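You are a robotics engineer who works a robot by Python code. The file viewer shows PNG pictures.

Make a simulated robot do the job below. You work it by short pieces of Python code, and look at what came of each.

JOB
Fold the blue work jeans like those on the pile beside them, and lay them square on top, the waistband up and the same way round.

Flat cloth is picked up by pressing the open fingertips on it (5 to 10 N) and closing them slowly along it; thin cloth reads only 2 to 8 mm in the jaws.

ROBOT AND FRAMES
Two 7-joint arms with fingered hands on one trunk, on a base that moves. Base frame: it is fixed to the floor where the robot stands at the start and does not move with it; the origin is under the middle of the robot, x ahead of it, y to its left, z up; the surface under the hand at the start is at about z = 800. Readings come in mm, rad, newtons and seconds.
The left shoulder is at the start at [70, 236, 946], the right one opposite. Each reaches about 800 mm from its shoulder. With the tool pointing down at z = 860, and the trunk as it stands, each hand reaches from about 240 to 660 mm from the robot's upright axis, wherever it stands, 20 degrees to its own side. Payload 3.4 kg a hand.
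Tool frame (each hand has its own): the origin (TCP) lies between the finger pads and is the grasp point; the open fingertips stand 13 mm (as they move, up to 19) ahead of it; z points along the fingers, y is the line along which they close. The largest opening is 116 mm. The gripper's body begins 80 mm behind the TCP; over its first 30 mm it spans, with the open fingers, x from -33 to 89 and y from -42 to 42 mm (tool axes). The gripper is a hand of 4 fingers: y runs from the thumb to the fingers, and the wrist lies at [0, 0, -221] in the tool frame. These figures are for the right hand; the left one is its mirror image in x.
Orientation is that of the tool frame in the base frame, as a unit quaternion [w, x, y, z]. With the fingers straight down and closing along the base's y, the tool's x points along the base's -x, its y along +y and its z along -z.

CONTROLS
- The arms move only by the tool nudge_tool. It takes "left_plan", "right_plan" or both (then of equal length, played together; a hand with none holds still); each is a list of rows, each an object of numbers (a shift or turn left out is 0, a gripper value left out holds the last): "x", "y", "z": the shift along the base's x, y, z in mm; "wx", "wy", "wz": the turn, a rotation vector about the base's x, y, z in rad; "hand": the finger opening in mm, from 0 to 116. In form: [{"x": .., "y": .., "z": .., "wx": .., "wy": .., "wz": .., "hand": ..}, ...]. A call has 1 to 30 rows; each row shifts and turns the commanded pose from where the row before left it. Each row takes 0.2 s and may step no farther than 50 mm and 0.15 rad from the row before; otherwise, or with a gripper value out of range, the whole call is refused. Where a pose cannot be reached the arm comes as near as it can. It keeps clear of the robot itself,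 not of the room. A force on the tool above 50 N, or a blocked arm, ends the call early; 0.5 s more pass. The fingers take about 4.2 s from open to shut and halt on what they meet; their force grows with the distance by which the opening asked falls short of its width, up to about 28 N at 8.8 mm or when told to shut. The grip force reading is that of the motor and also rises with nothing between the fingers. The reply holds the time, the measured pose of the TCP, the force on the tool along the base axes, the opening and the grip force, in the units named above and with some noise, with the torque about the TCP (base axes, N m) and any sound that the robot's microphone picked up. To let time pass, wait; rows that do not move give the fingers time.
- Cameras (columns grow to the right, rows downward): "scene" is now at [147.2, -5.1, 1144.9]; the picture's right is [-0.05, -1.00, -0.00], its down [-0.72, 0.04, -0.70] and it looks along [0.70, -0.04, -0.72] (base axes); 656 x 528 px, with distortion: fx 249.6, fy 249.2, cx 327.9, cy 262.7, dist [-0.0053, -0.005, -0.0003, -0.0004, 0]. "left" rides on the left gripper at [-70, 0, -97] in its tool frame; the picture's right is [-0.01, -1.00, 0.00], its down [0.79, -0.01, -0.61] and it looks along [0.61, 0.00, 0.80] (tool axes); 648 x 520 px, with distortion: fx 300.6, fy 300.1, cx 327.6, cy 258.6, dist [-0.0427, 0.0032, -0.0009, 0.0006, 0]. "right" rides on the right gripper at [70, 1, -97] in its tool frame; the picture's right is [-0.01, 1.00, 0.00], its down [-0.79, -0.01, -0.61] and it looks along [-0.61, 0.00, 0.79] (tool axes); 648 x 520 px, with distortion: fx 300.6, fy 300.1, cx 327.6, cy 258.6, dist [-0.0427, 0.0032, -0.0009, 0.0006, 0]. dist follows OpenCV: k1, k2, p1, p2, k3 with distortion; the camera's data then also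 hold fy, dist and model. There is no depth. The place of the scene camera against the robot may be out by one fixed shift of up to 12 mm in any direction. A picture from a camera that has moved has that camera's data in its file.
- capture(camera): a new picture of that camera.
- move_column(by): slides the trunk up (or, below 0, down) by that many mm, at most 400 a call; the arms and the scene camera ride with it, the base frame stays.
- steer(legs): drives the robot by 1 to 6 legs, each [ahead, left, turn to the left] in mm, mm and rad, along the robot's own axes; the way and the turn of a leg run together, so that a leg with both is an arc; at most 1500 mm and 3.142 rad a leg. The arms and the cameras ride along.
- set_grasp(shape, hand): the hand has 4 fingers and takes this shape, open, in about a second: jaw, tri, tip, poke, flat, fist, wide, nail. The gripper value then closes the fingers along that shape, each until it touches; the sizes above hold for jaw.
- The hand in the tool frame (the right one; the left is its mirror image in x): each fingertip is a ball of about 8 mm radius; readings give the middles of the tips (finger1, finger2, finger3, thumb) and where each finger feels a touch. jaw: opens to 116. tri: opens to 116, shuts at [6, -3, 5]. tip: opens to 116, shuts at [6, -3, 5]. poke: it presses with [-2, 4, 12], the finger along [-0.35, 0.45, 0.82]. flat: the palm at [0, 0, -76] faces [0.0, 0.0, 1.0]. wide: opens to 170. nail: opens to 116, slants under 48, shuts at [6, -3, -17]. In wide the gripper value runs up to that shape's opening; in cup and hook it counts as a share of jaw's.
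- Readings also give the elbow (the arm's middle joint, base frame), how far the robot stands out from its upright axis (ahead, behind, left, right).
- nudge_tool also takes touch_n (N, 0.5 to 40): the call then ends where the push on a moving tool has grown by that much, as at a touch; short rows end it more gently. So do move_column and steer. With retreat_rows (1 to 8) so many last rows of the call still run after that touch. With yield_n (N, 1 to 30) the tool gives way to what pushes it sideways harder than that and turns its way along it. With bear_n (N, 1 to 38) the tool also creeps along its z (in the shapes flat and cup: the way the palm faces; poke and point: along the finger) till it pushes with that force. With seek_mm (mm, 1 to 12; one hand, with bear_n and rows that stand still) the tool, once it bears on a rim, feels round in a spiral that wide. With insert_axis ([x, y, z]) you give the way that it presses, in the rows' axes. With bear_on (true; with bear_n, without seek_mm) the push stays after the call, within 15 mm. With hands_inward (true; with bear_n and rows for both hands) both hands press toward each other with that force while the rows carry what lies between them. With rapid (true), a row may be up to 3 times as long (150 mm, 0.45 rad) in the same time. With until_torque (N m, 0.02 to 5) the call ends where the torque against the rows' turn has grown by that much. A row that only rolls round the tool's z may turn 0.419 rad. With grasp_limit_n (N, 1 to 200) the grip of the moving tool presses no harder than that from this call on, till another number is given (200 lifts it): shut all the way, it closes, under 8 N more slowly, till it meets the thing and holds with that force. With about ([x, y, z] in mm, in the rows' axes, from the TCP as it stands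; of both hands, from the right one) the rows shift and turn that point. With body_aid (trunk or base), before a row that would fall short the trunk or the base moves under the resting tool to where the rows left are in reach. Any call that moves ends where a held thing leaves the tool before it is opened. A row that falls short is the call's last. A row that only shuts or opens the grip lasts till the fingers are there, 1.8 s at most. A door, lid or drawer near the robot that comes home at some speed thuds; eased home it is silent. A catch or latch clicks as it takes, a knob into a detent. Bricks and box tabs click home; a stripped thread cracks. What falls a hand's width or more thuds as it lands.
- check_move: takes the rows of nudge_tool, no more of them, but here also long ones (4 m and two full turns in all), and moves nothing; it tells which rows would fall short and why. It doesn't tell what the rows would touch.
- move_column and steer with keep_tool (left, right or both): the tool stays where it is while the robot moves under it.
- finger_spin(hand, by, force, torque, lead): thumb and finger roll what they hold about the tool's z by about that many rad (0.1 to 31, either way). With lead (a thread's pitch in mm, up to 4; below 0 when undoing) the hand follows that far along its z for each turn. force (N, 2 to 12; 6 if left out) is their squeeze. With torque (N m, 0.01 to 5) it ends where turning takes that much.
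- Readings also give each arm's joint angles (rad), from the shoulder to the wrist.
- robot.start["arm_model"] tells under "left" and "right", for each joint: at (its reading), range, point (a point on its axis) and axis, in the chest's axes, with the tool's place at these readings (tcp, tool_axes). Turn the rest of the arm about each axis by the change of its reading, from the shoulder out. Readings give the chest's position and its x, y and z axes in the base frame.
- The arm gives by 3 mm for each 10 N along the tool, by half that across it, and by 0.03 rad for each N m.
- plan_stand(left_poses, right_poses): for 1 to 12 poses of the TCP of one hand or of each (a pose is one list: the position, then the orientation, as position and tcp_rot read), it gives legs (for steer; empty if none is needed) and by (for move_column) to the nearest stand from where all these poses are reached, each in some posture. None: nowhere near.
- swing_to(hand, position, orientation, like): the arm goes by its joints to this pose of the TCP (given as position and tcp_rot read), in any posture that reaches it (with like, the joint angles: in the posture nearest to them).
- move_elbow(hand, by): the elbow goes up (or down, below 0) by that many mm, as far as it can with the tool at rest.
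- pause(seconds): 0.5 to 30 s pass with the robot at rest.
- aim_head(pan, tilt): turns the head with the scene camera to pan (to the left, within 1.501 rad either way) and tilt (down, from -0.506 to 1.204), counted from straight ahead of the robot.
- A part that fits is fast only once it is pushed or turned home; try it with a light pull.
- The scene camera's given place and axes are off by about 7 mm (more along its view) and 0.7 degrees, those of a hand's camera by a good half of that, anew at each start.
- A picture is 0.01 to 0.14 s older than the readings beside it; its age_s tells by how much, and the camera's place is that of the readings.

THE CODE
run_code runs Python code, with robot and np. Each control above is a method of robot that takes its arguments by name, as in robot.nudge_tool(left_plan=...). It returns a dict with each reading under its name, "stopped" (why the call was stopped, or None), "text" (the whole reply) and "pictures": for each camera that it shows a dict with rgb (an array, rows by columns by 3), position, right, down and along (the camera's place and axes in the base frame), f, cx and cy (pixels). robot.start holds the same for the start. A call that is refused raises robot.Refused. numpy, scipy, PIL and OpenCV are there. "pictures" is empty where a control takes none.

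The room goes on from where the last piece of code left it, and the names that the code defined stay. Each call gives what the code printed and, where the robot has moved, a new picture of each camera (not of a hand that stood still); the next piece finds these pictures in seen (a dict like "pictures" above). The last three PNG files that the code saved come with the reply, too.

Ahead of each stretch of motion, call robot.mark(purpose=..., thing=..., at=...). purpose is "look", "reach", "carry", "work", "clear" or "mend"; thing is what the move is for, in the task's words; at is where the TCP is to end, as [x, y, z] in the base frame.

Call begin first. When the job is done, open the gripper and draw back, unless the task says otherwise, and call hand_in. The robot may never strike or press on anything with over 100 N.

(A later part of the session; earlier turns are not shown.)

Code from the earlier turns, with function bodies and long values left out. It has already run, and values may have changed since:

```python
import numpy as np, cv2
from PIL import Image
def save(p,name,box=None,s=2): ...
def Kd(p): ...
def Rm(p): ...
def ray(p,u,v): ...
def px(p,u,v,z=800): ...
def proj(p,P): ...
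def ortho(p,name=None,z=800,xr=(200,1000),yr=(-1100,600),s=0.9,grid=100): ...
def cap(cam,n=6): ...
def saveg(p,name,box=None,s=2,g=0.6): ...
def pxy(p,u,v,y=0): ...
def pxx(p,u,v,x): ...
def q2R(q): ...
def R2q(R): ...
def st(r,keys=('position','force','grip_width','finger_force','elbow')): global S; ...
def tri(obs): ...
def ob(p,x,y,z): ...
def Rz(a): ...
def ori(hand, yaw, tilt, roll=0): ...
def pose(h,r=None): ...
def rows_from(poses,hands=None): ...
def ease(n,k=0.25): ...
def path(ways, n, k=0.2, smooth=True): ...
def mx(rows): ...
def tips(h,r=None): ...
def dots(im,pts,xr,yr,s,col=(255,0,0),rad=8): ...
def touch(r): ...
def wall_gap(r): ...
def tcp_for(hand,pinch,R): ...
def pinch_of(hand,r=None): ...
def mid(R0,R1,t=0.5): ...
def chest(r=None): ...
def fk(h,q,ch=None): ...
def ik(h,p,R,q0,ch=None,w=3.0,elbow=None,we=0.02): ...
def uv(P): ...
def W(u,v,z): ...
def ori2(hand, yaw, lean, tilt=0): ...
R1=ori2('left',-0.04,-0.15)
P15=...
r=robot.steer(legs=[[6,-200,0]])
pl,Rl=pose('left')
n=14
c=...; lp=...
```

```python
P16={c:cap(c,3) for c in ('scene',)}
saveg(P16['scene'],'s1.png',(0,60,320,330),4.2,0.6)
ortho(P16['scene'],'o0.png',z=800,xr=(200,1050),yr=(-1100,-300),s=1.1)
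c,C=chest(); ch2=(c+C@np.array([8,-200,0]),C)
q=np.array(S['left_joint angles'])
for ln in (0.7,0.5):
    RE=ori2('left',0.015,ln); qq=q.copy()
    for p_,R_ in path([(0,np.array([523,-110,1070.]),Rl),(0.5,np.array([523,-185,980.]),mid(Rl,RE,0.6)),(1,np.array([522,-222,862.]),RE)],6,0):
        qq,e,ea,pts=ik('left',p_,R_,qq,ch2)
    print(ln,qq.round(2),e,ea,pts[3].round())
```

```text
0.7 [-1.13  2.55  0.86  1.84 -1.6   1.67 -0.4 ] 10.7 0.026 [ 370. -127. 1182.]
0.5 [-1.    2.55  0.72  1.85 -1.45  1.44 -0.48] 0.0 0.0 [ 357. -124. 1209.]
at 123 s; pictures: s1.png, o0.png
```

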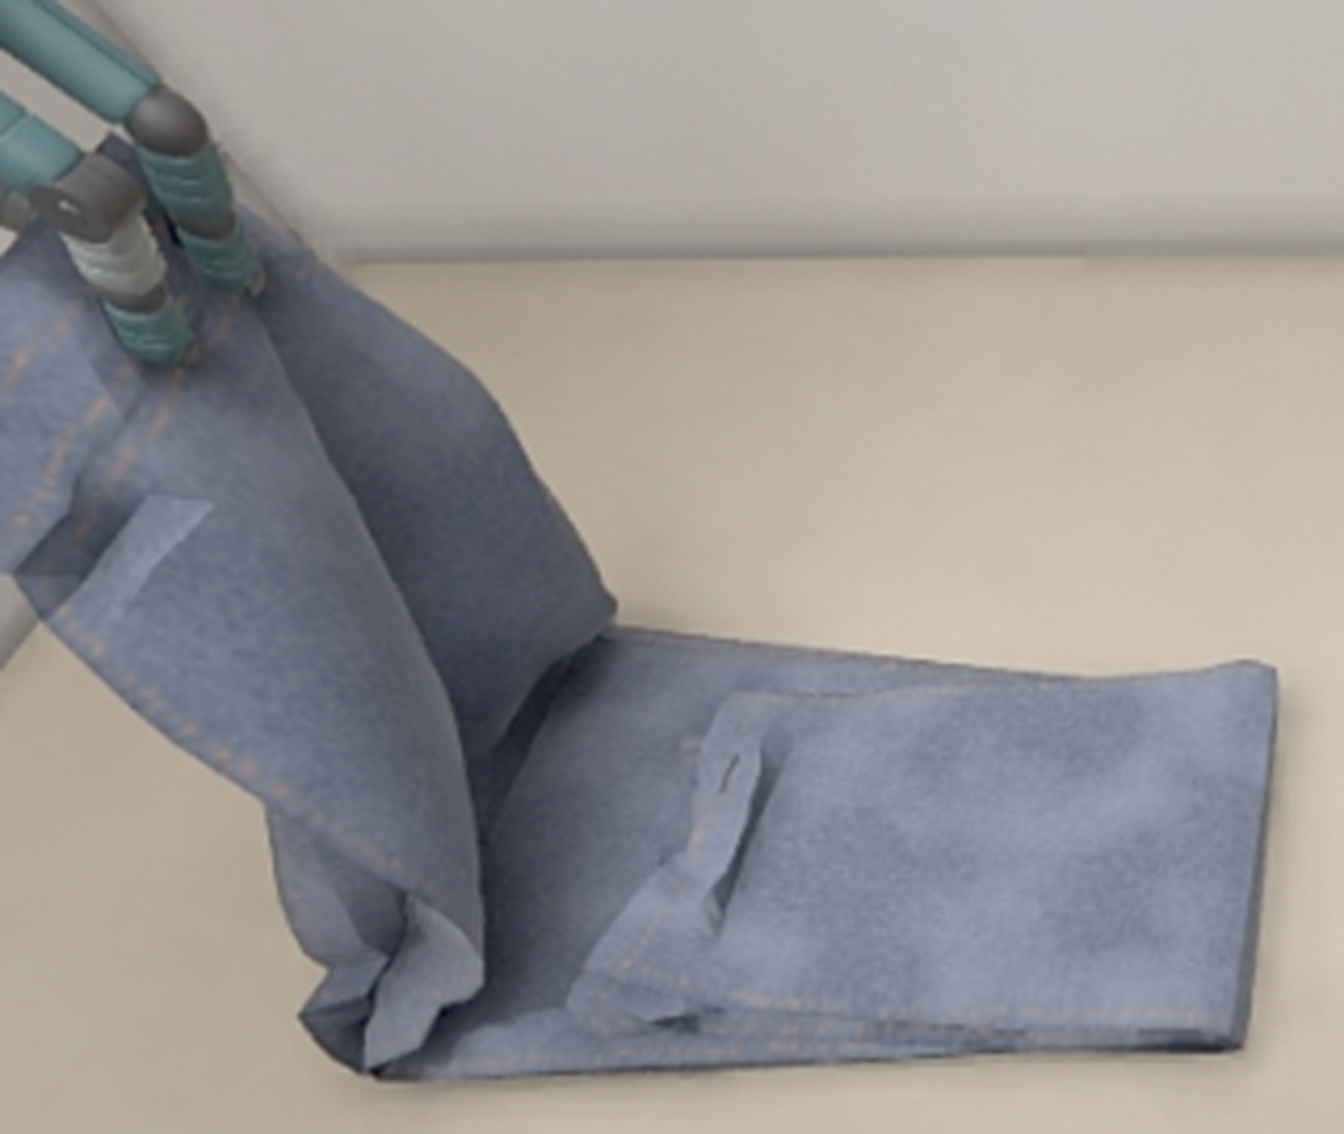

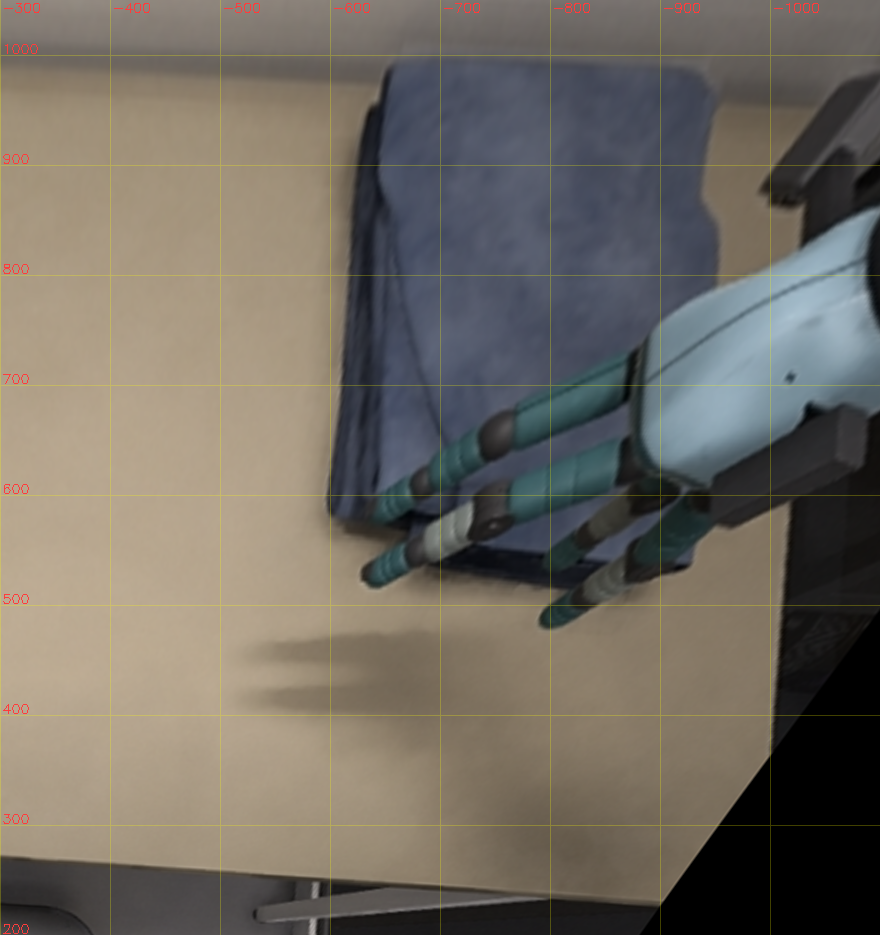

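```python
pl,Rl=pose('left'); pr,Rr=pose('right'); n=8
R1=ori2('left',-0.02,0.05)
lp=rows_from(path([(0,pl,Rl),(0.5,np.array([527,75,1130.]),mid(Rl,R1)),(1,np.array([526,10,1132.]),R1)],n,0.25))
rp=rows_from(path([(0,pr,Rr),(1,np.array([555,-545,955.]),Rr)],n,0.25))
print(mx(lp),mx(rp)); c=robot.check_move(left_plan=lp,right_plan=rp)['text']; print(c)
if c.startswith('every'):
    robot.mark(purpose="work",thing="waistband of the jeans: fold over",at=[526,10,1132])
    r=robot.nudge_tool(left_plan=lp,right_plan=rp); st(r); print(r['stands out'])
    c,C=chest(); ch2=(c+C@np.array([8,-200,0]),C)
    for h in ('left','right'):
        qq,e,ea,pts=ik(h,*pose(h),S[h+'_joint angles'],ch2); print(h,qq.round(2),e,ea,pts[3].round())
    saveg(cap('scene',2),'s1.png',(0,0,330,330),3.5,0.6)
```

```text
(np.float64(22.8), np.float64(0.032)) (np.float64(22.7), np.float64(0.0))
every row is in reach
left fingertips at the last pose, as now bent (base frame): [[545.0, 18.0, 1130.0], [507.0, 21.0, 1130.0], [507.0, 2.0, 1128.0], [544.0, -2.0, 1128.0]]
right fingertips at the last pose, as now bent (base frame): [[570.0, -608.0, 937.0], [532.0, -606.0, 937.0], [540.0, -477.0, 963.0], [577.0, -479.0, 964.0]]
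t 125.3 stopped None base [57.9, -284.5, -0.059] chest [62.2, -281.1, 1097.9]
  left position=[526.1, 11.3, 1131.0] force=[-0.1, 1.5, -2.9] grip_width=14.1 finger_force=14.8 elbow=[247.0, 116.0, 1291.0] q [-0.356, 2.409, 0.639, 1.503, -0.846, 1.731, -1.133]
  right position=[555.1, -544.1, 954.9] force=[-0.9, 0.4, 0.7] grip_width=116.0 finger_force=0.1 elbow=[294.0, -730.0, 1085.0] q [1.445, 0.911, -1.171, 1.599, -1.485, 1.74, -0.862]
  > left joints allow a turn about the tool's z of: [1.92, -4.189]
  > right joints allow a turn about the tool's z of: [3.84, -2.094]
[600.0, 260.0, 480.0, 510.0]
left [-0.38  2.24  0.47  1.07 -1.07  1.85 -1.69] 0.0 0.0 [ 242.  -47. 1254.]
right [ 1.51  0.41 -1.26  1.49 -1.56  1.68 -0.48] 0.0 0.0 [ 371. -819. 1090.]
at 127 s; pictures: scene, right, left, s1.png
```

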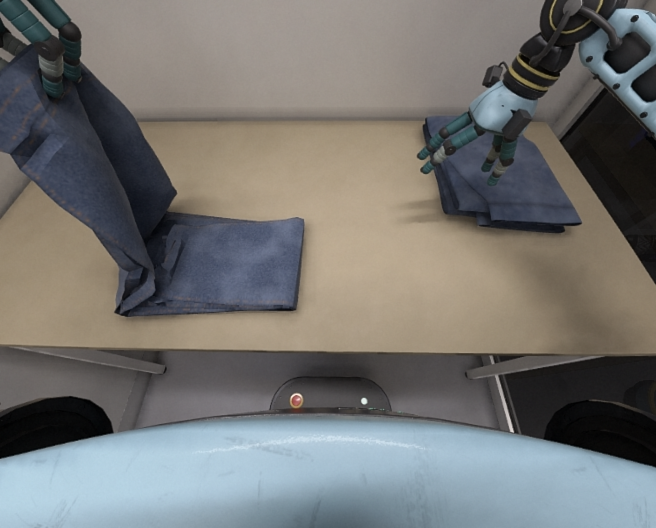

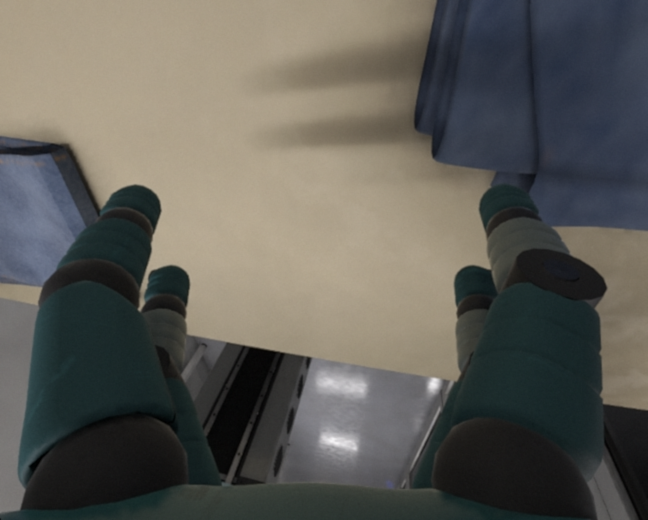

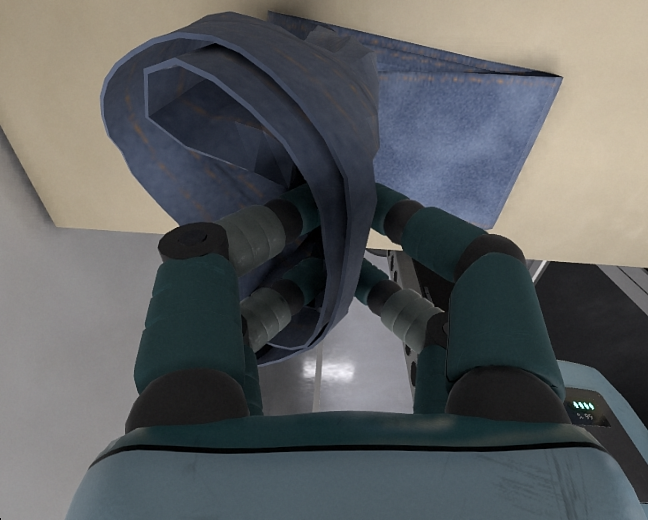

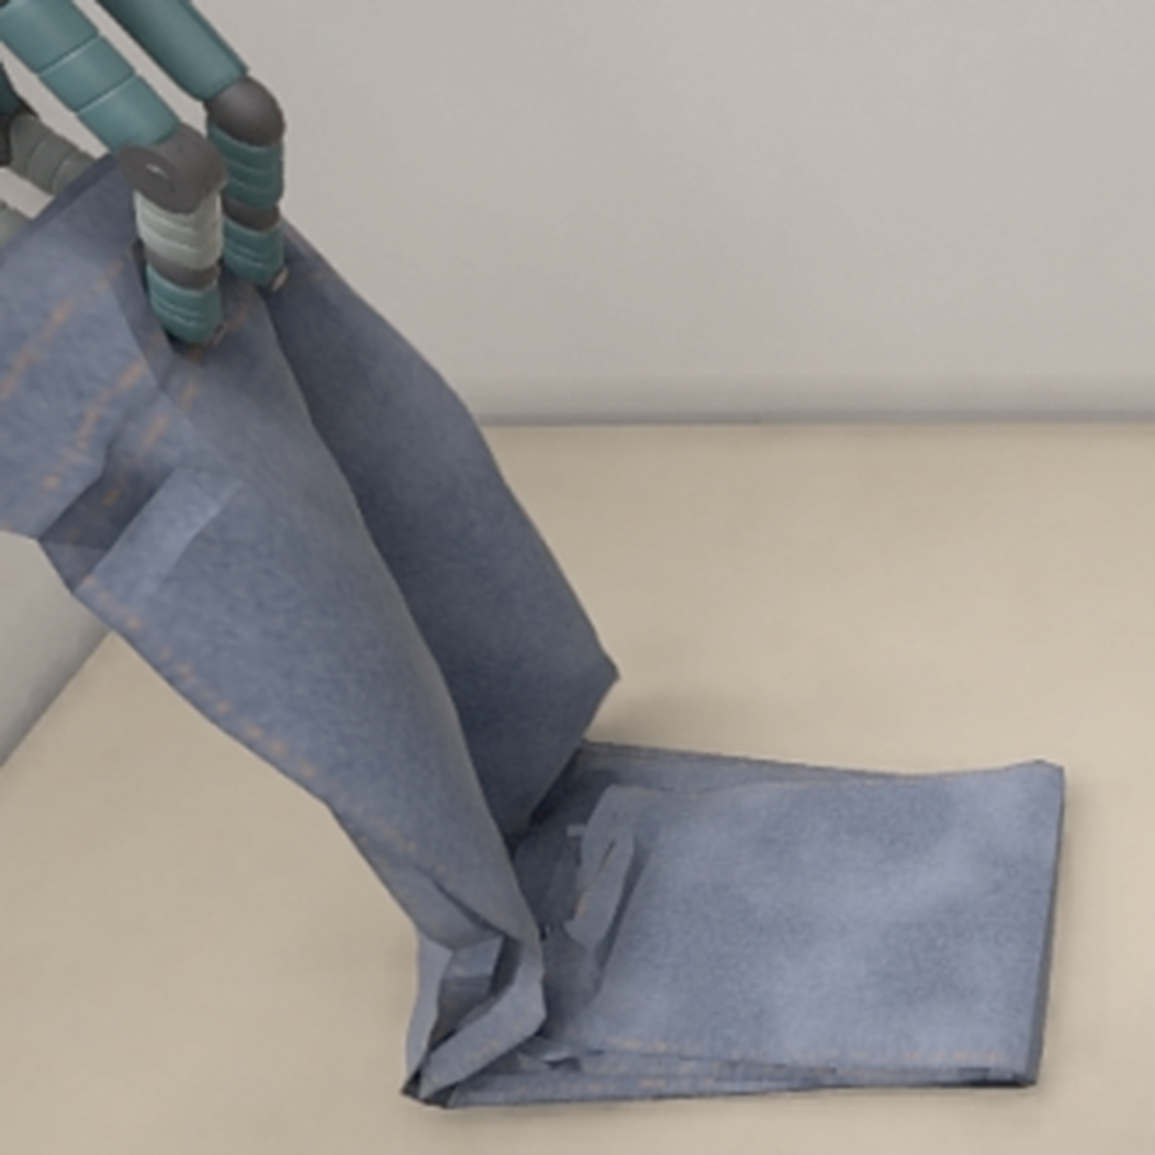

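```python
robot.mark(purpose="work",thing="waistband of the jeans: fold over",at=[522,-205,915])
r=robot.steer(legs=[[8,-200,0]],keep_tool='both'); st(r); print(r['stands out'])
pl,Rl=pose('left'); n=12
for ln in (0.65,0.5,0.4):
    RE=ori2('left',0.015,ln)
    ways=[(0,pl,Rl),(0.33,np.array([525,-80,1085.]),mid(Rl,RE,0.35)),(0.67,np.array([523,-155,1010.]),mid(Rl,RE,0.75)),(1,np.array([522,-205,915.]),RE)]
    lp=rows_from(path(ways,n,0.2)); c=robot.check_move(left_plan=lp+[dict(y=-15,z=-45)])['text']; print(ln,mx(lp),c.split('\n')[0])
    if c.startswith('every'): break
if c.startswith('every'):
    r=robot.nudge_tool(left_plan=lp); st(r)
    P17={c:cap(c,3) for c in ('scene','left','right')}
    saveg(P17['scene'],'s1.png',(0,100,330,330),4,0.6)
    ortho(P17['scene'],'o1.png',z=820,xr=(250,750),yr=(-400,250),s=1.8)
```

```text
t 132.1 stopped None base [52.1, -478.9, -0.046] chest [60.1, -478.0, 1097.6]
  left position=[523.8, 17.6, 1131.1] force=[0.4, -0.3, -2.6] grip_width=14.1 finger_force=15.1 elbow=[236.0, -44.0, 1255.0] q [-0.372, 2.234, 0.473, 1.075, -1.072, 1.85, -1.686]
  right position=[555.8, -538.3, 955.4] force=[0.5, 0.6, 0.0] grip_width=116.0 finger_force=0.1 elbow=[372.0, -818.0, 1092.0] q [1.517, 0.422, -1.265, 1.508, -1.55, 1.669, -0.475]
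[600.0, 260.0, 570.0, 390.0]
0.65 (np.float64(34.4), np.float64(0.074)) every row is in reach
t 135.6 stopped None base [52.1, -478.8, -0.046] chest [60.3, -479.2, 1097.5]
  left position=[521.3, -206.5, 915.4] force=[0.3, 0.2, -2.7] grip_width=12.7 finger_force=15.1 elbow=[349.0, -123.0, 1222.0] q [-0.942, 2.555, 0.796, 1.855, -1.463, 1.662, -0.485]
  right position=[555.7, -539.3, 955.3] force=[0.2, 1.4, -0.1] grip_width=116.0 finger_force=0.0 elbow=[372.0, -818.0, 1092.0] q [1.517, 0.422, -1.265, 1.51, -1.55, 1.669, -0.473]
  > left joints allow a turn about the tool's z of: [2.443, -3.491]
at 136 s; pictures: scene, right, left, s1.png, o1.png
```

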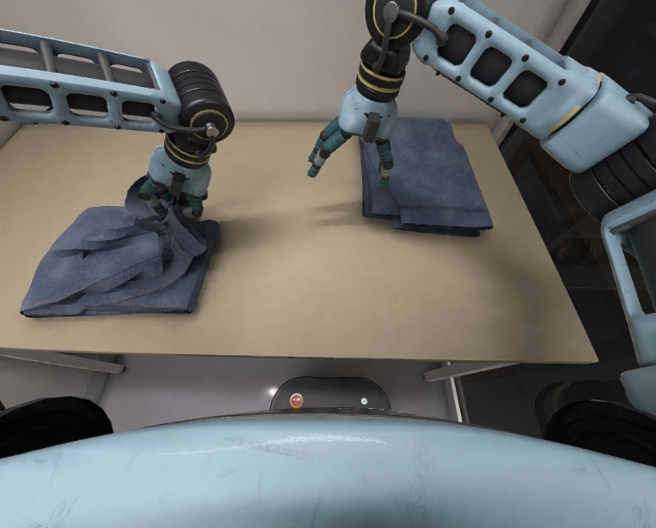

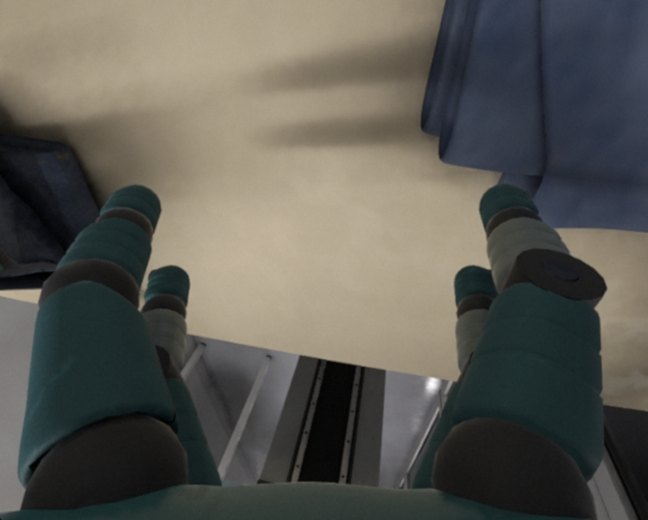

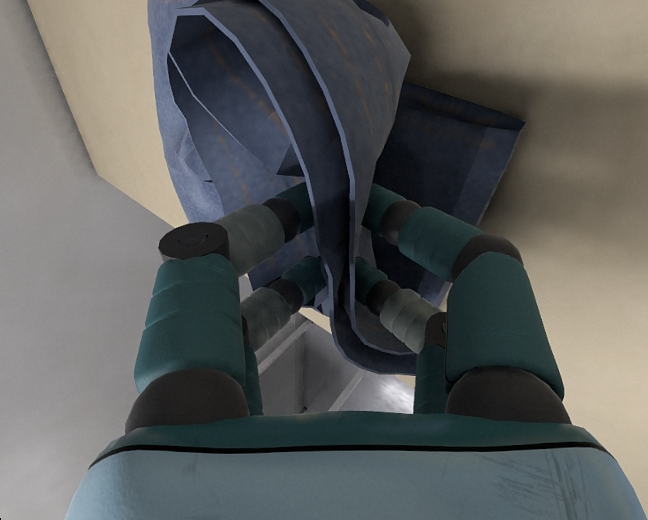

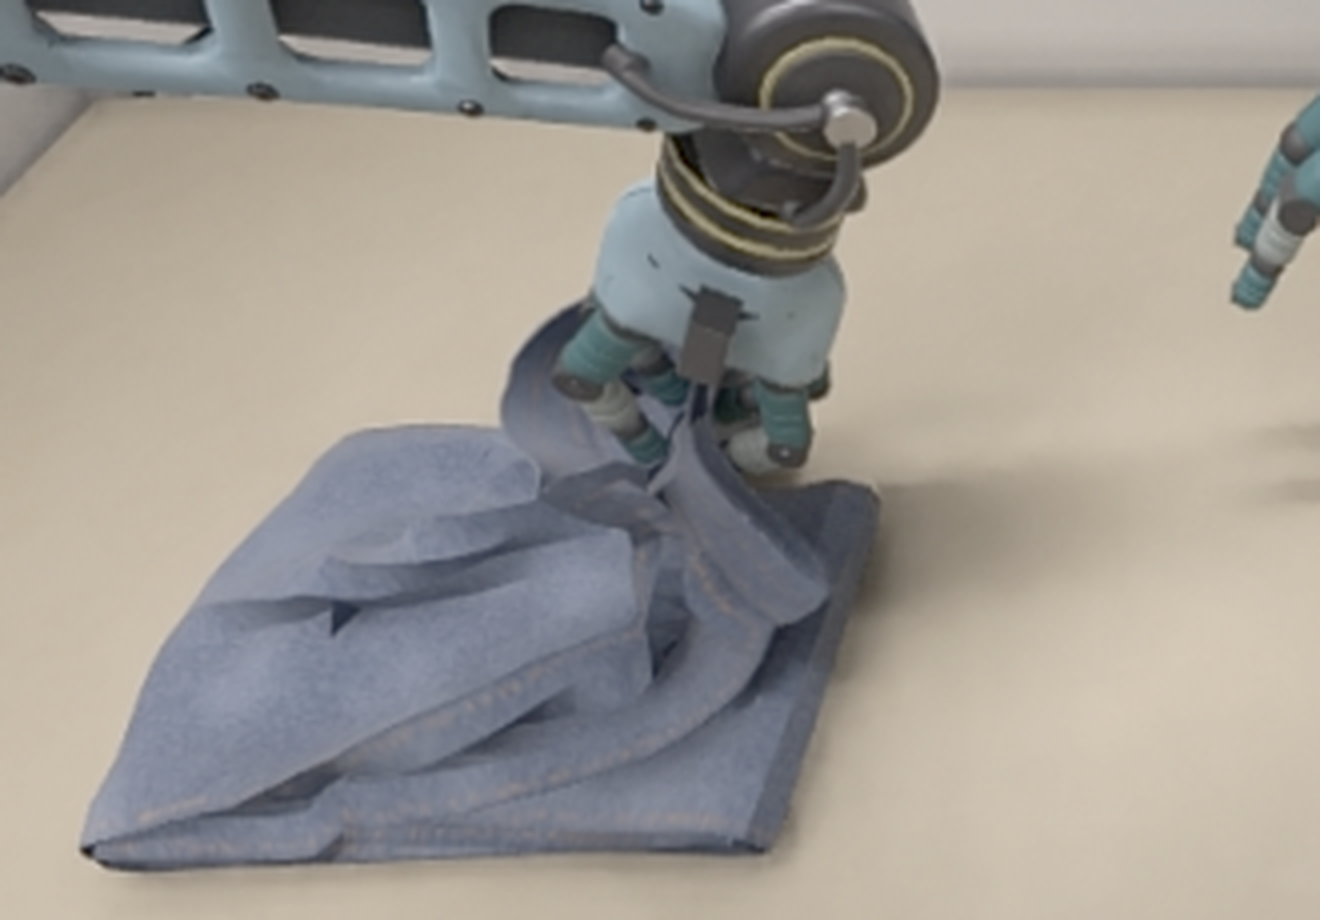

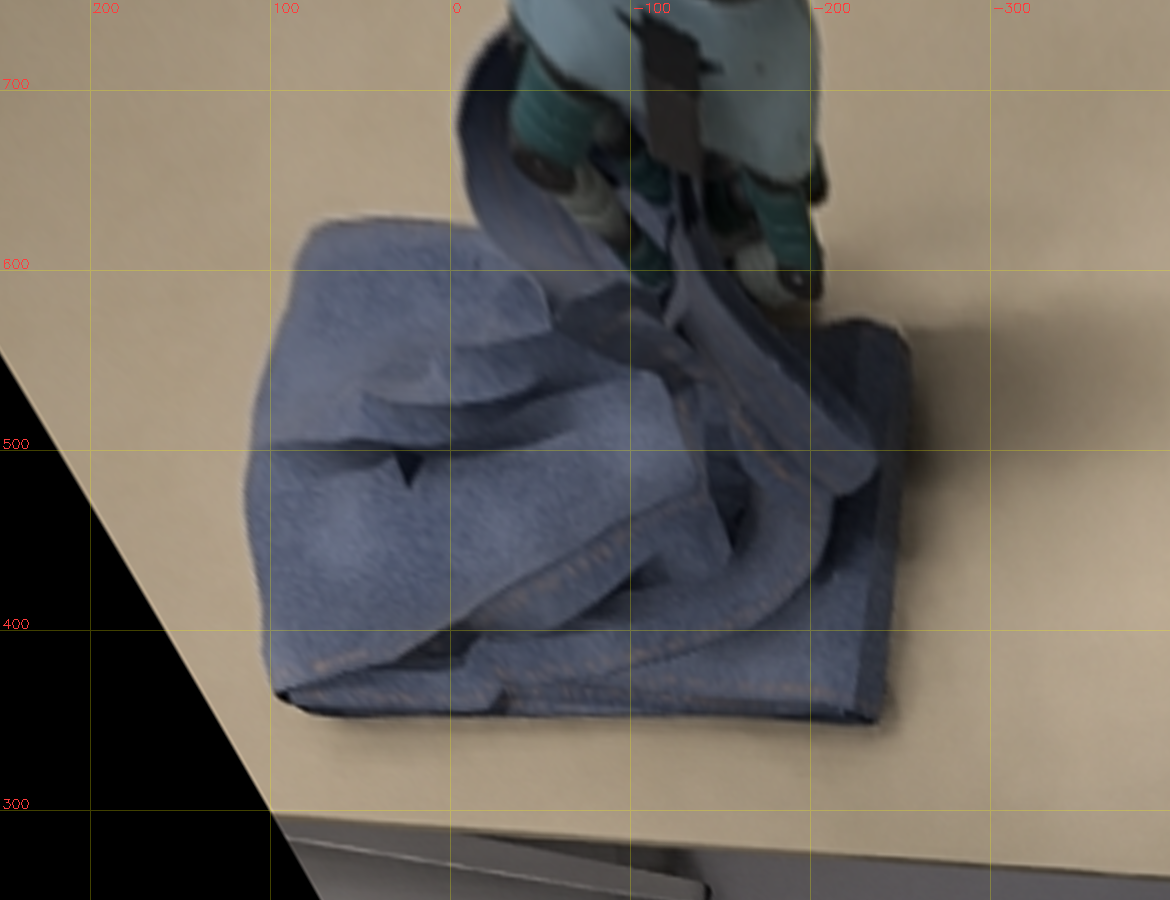

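```python
pl,Rl=pose('left')
robot.mark(purpose="work",thing="waistband of the jeans: lay down",at=[521,-228,868])
dn=[dict(y=-4,z=-8),dict(y=-7,z=-15),dict(y=-7,z=-15),dict(y=-4,z=-9)]
op=[{'hand':float(h)} for h in (20,26,32,38)]
p1=pl+[0,-22,-47]; RE=ori2('left',0.015,0.1); n=11
sw=rows_from(path([(0,p1,Rl),(0.4,p1+[0,-25,-6],mid(Rl,RE,0.65)),(0.7,p1+[0,-60,-10],RE),(1,p1+[0,-100,-8],RE)],n,0.2),[44,50,56,60]+[60]*7)
print(mx(sw)); c=robot.check_move(left_plan=dn+op+sw)['text']; print(c)
if c.startswith('every'):
    r=robot.nudge_tool(left_plan=dn+op+sw); st(r); print(tips('left').round())
    P18={c:cap(c,3) for c in ('scene','left')}
    saveg(P18['scene'],'s1.png',(0,150,290,330),4.8,0.6)
    ortho(P18['scene'],'o1.png',z=830,xr=(250,750),yr=(-400,250),s=1.8)
```

```text
(np.float64(15.1), np.float64(0.101))
left hand would fall short: row 4 (row 4: joint 1, 2 at its end (1 is at the shoulder); short by 5.0 mm and 0.0 rad; another posture of the arm reaches the last pose; with body_aid the robot looks for a place from which the rows are in reach)
left fingertips at the last pose, as now bent (base frame): [[540.0, -319.0, 859.0], [502.0, -319.0, 859.0], [503.0, -338.0, 857.0], [540.0, -339.0, 857.0]]
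at 136 s; pictures: scene
```

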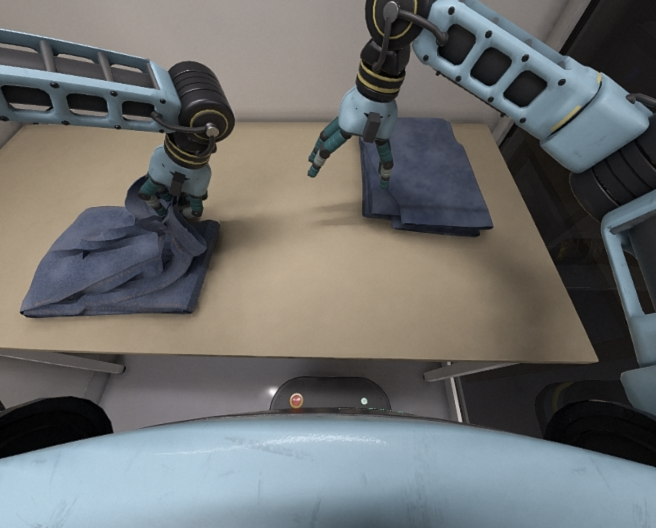

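```python
R2=ori2('left',0.015,0.53)
dn=rows_from(path([(0,pl,Rl),(1,p1,R2)],4,0.3))
sw=rows_from(path([(0,p1,R2),(0.4,p1+[0,-25,-6],mid(R2,RE,0.65)),(0.7,p1+[0,-60,-10],RE),(1,p1+[0,-100,-8],RE)],n,0.2),[44,50,56,60]+[60]*7)
print(mx(sw)); c=robot.check_move(left_plan=dn+op+sw)['text']; print(c)
if c.startswith('every'):
    r=robot.nudge_tool(left_plan=dn+op+sw); st(r); print(tips('left').round())
    P18={c:cap(c,3) for c in ('scene','left')}
    saveg(P18['scene'],'s1.png',(0,150,290,330),4.8,0.6)
    ortho(P18['scene'],'o1.png',z=830,xr=(250,750),yr=(-400,250),s=1.8)
```

```text
(np.float64(15.1), np.float64(0.079))
every row is in reach
left fingertips at the last pose, as now bent (base frame): [[540.0, -319.0, 859.0], [502.0, -319.0, 859.0], [503.0, -338.0, 857.0], [540.0, -339.0, 857.0]]
t 141.9 stopped None base [52.1, -478.8, -0.046] chest [60.2, -479.7, 1097.6]
  left position=[521.8, -328.7, 860.8] force=[-0.1, 0.7, -0.5] grip_width=59.3 finger_force=0.0 elbow=[360.0, -120.0, 1197.0] q [-1.065, 2.532, 0.915, 1.838, -1.288, 1.246, -0.471]
  right position=[555.7, -539.7, 955.4] force=[-0.1, 0.9, 0.1] grip_width=116.0 finger_force=0.0 elbow=[372.0, -818.0, 1092.0] q [1.517, 0.422, -1.265, 1.508, -1.55, 1.669, -0.473]
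  > left joints allow a turn about the tool's z of: [2.443, -3.491]
[[ 540. -291.  860.]
 [ 502. -290.  860.]
 [ 503. -366.  852.]
 [ 541. -366.  851.]]
at 142 s; pictures: scene, left, s1.png, o1.png
```

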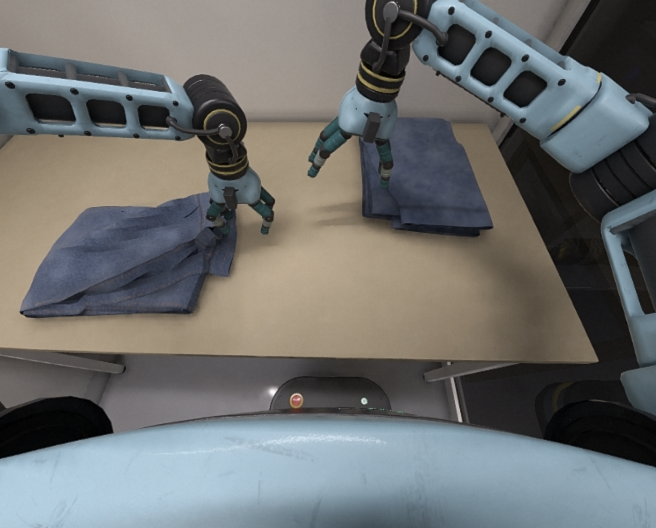

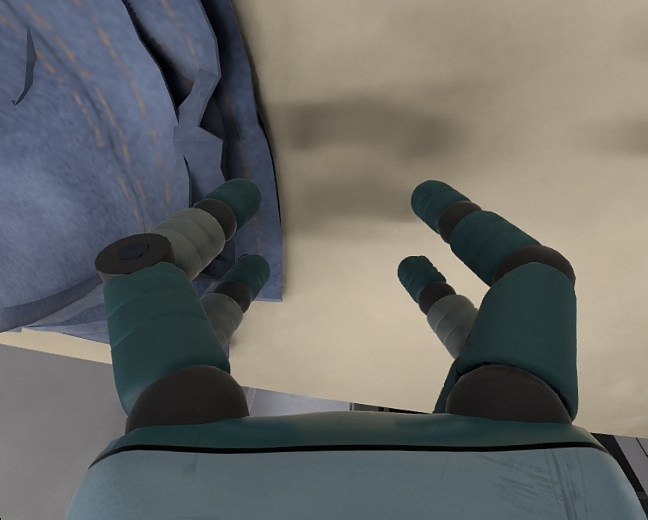

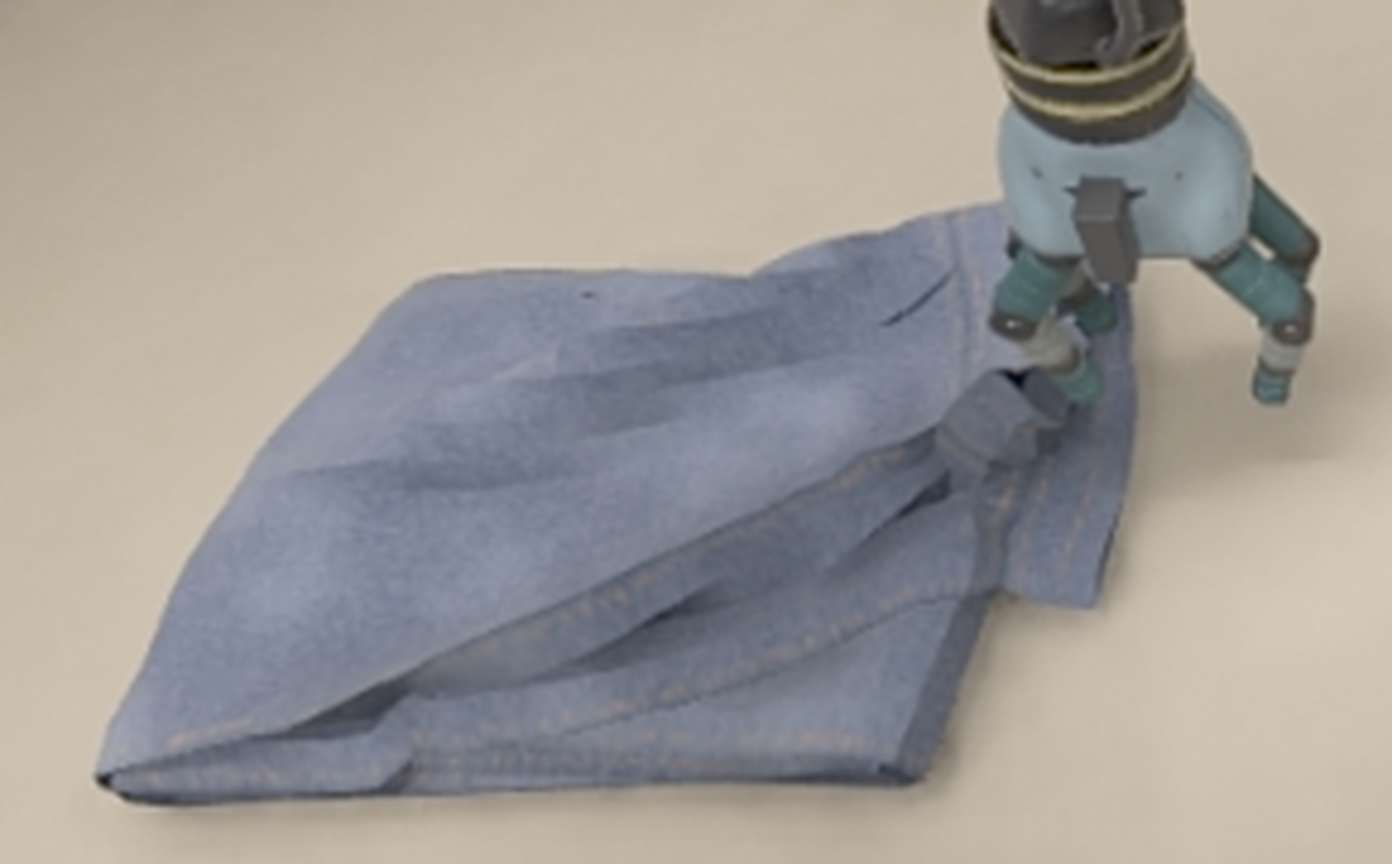

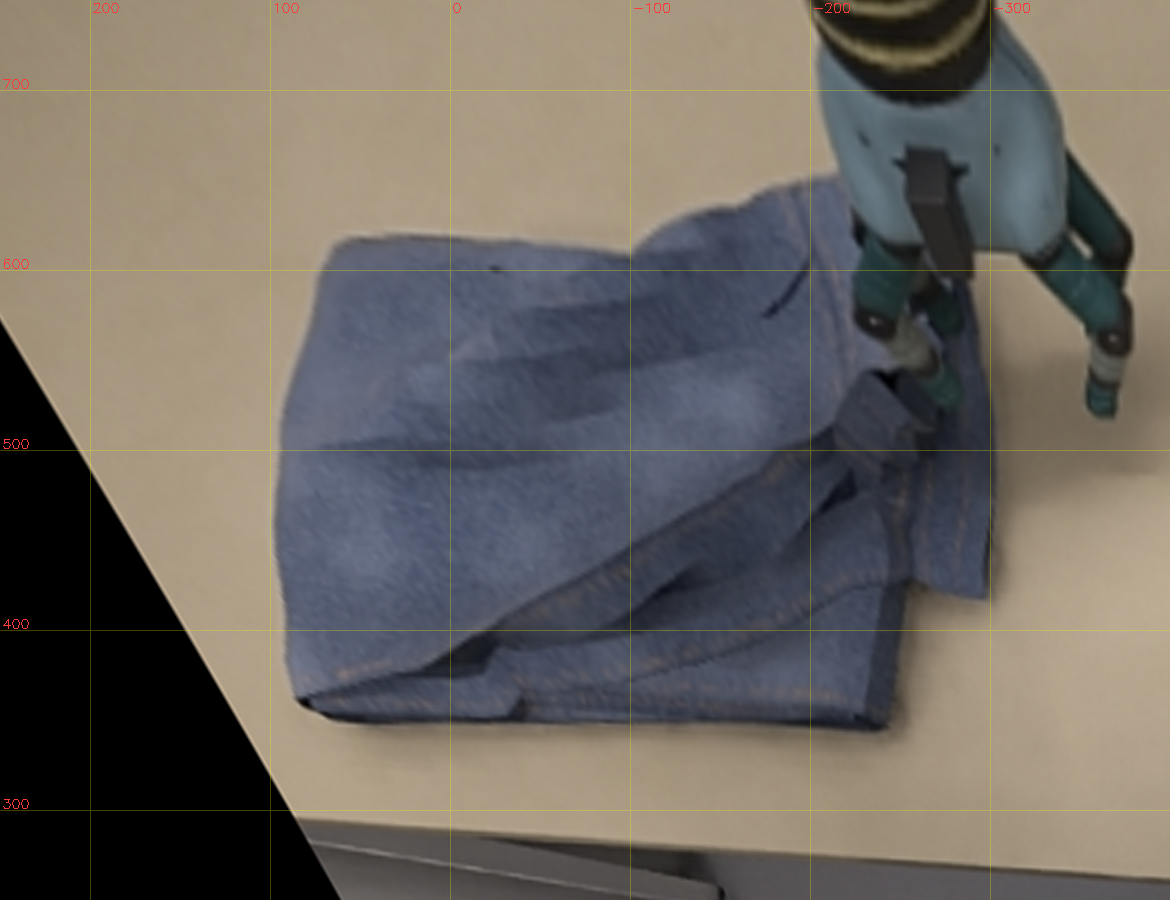

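```python
pl,Rl=pose('left'); n=10
RL=ori('left',0.0,0.35)
gl=np.array([565,-150,955.])
lp=rows_from(path([(0,pl,Rl),(0.4,np.array([535,-300,925.]),mid(Rl,RL,0.35)),(1,gl,RL)],n,0.25),[116]*n); print(mx(lp))
c=robot.check_move(left_plan=lp+[dict(x=-20,z=-115),dict(x=-130)])['text']; print(c)
if c.startswith('every'):
    robot.mark(purpose="mend",thing="top panel of the folded jeans",at=gl.tolist())
    r=robot.nudge_tool(left_plan=lp); st(r)
    P19={c:cap(c,3) for c in ('scene','left')}
    saveg(P19['left'],'l0.png',(0,0,648,420),2.3,0.7)
    a=ortho(P19['left'],z=830,xr=(300,700),yr=(-350,150),s=2.4,grid=50); Image.fromarray(a).save('o0.png')
    saveg(P19['scene'],'s1.png',(0,150,290,330),4.8,0.6)
```

```text
(np.float64(41.3), np.float64(0.053))
left hand would fall short: row 12 (row 12: joint 4 at its end (1 is at the shoulder); short by 8.0 mm and 0.0 rad; the last pose is in reach with the trunk moved by 50.0 mm; with body_aid the robot looks for a place from which the rows are in reach)
left fingertips at the last pose, as now bent (base frame): [[435.0, -113.0, 842.0], [399.0, -112.0, 829.0], [399.0, -188.0, 829.0], [434.0, -188.0, 842.0]]
at 142 s; pictures: scene
```

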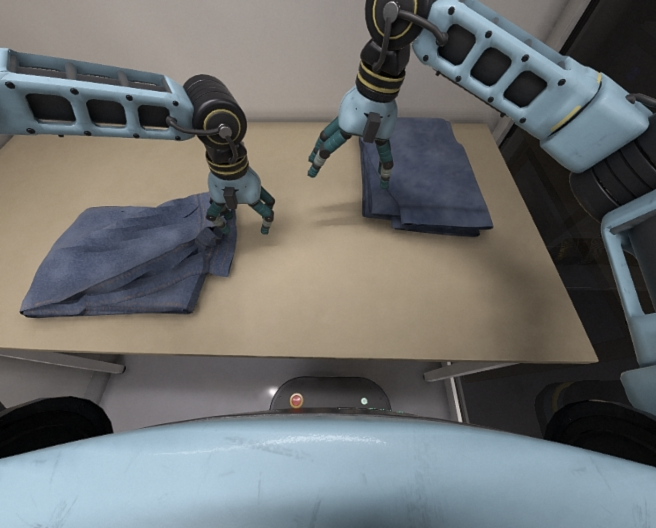

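```python
RL=ori('left',0.0,0.22)
lp=rows_from(path([(0,pl,Rl),(0.4,np.array([535,-300,925.]),mid(Rl,RL,0.35)),(1,gl,RL)],n,0.25),[116]*n); print(mx(lp))
c=robot.check_move(left_plan=lp+[dict(x=-20,z=-115),dict(x=-130)])['text']; print(c)
robot.mark(purpose="mend",thing="top panel of the folded jeans",at=gl.tolist())
r=robot.nudge_tool(left_plan=lp); st(r)
P19={c:cap(c,3) for c in ('scene','left')}
saveg(P19['left'],'l0.png',(0,0,648,420),2.3,0.7)
a=ortho(P19['left'],z=830,xr=(300,700),yr=(-350,150),s=2.4,grid=50); Image.fromarray(a).save('o0.png')
saveg(P19['scene'],'s1.png',(0,150,290,330),4.8,0.6)
```

```text
(np.float64(41.3), np.float64(0.035))
every row is in reach
left fingertips at the last pose, as now bent (base frame): [[435.0, -113.0, 839.0], [398.0, -112.0, 831.0], [397.0, -188.0, 831.0], [434.0, -188.0, 839.0]]
t 145.1 stopped None base [52.1, -478.8, -0.046] chest [59.8, -478.9, 1098.2]
  left position=[565.3, -149.9, 955.0] force=[1.2, -0.1, 0.2] grip_width=115.9 finger_force=0.1 elbow=[245.0, -5.0, 1170.0] q [-0.778, 1.937, 0.871, 1.845, -1.433, 1.368, -0.965]
  right position=[555.6, -539.0, 955.4] force=[-0.2, 0.5, -0.2] grip_width=116.0 finger_force=0.1 elbow=[372.0, -818.0, 1093.0] q [1.517, 0.422, -1.267, 1.508, -1.55, 1.667, -0.475]
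  > left joints allow a turn about the tool's z of: [1.92, -4.014]
at 145 s; pictures: scene, left, l0.png, o0.png, s1.png
```

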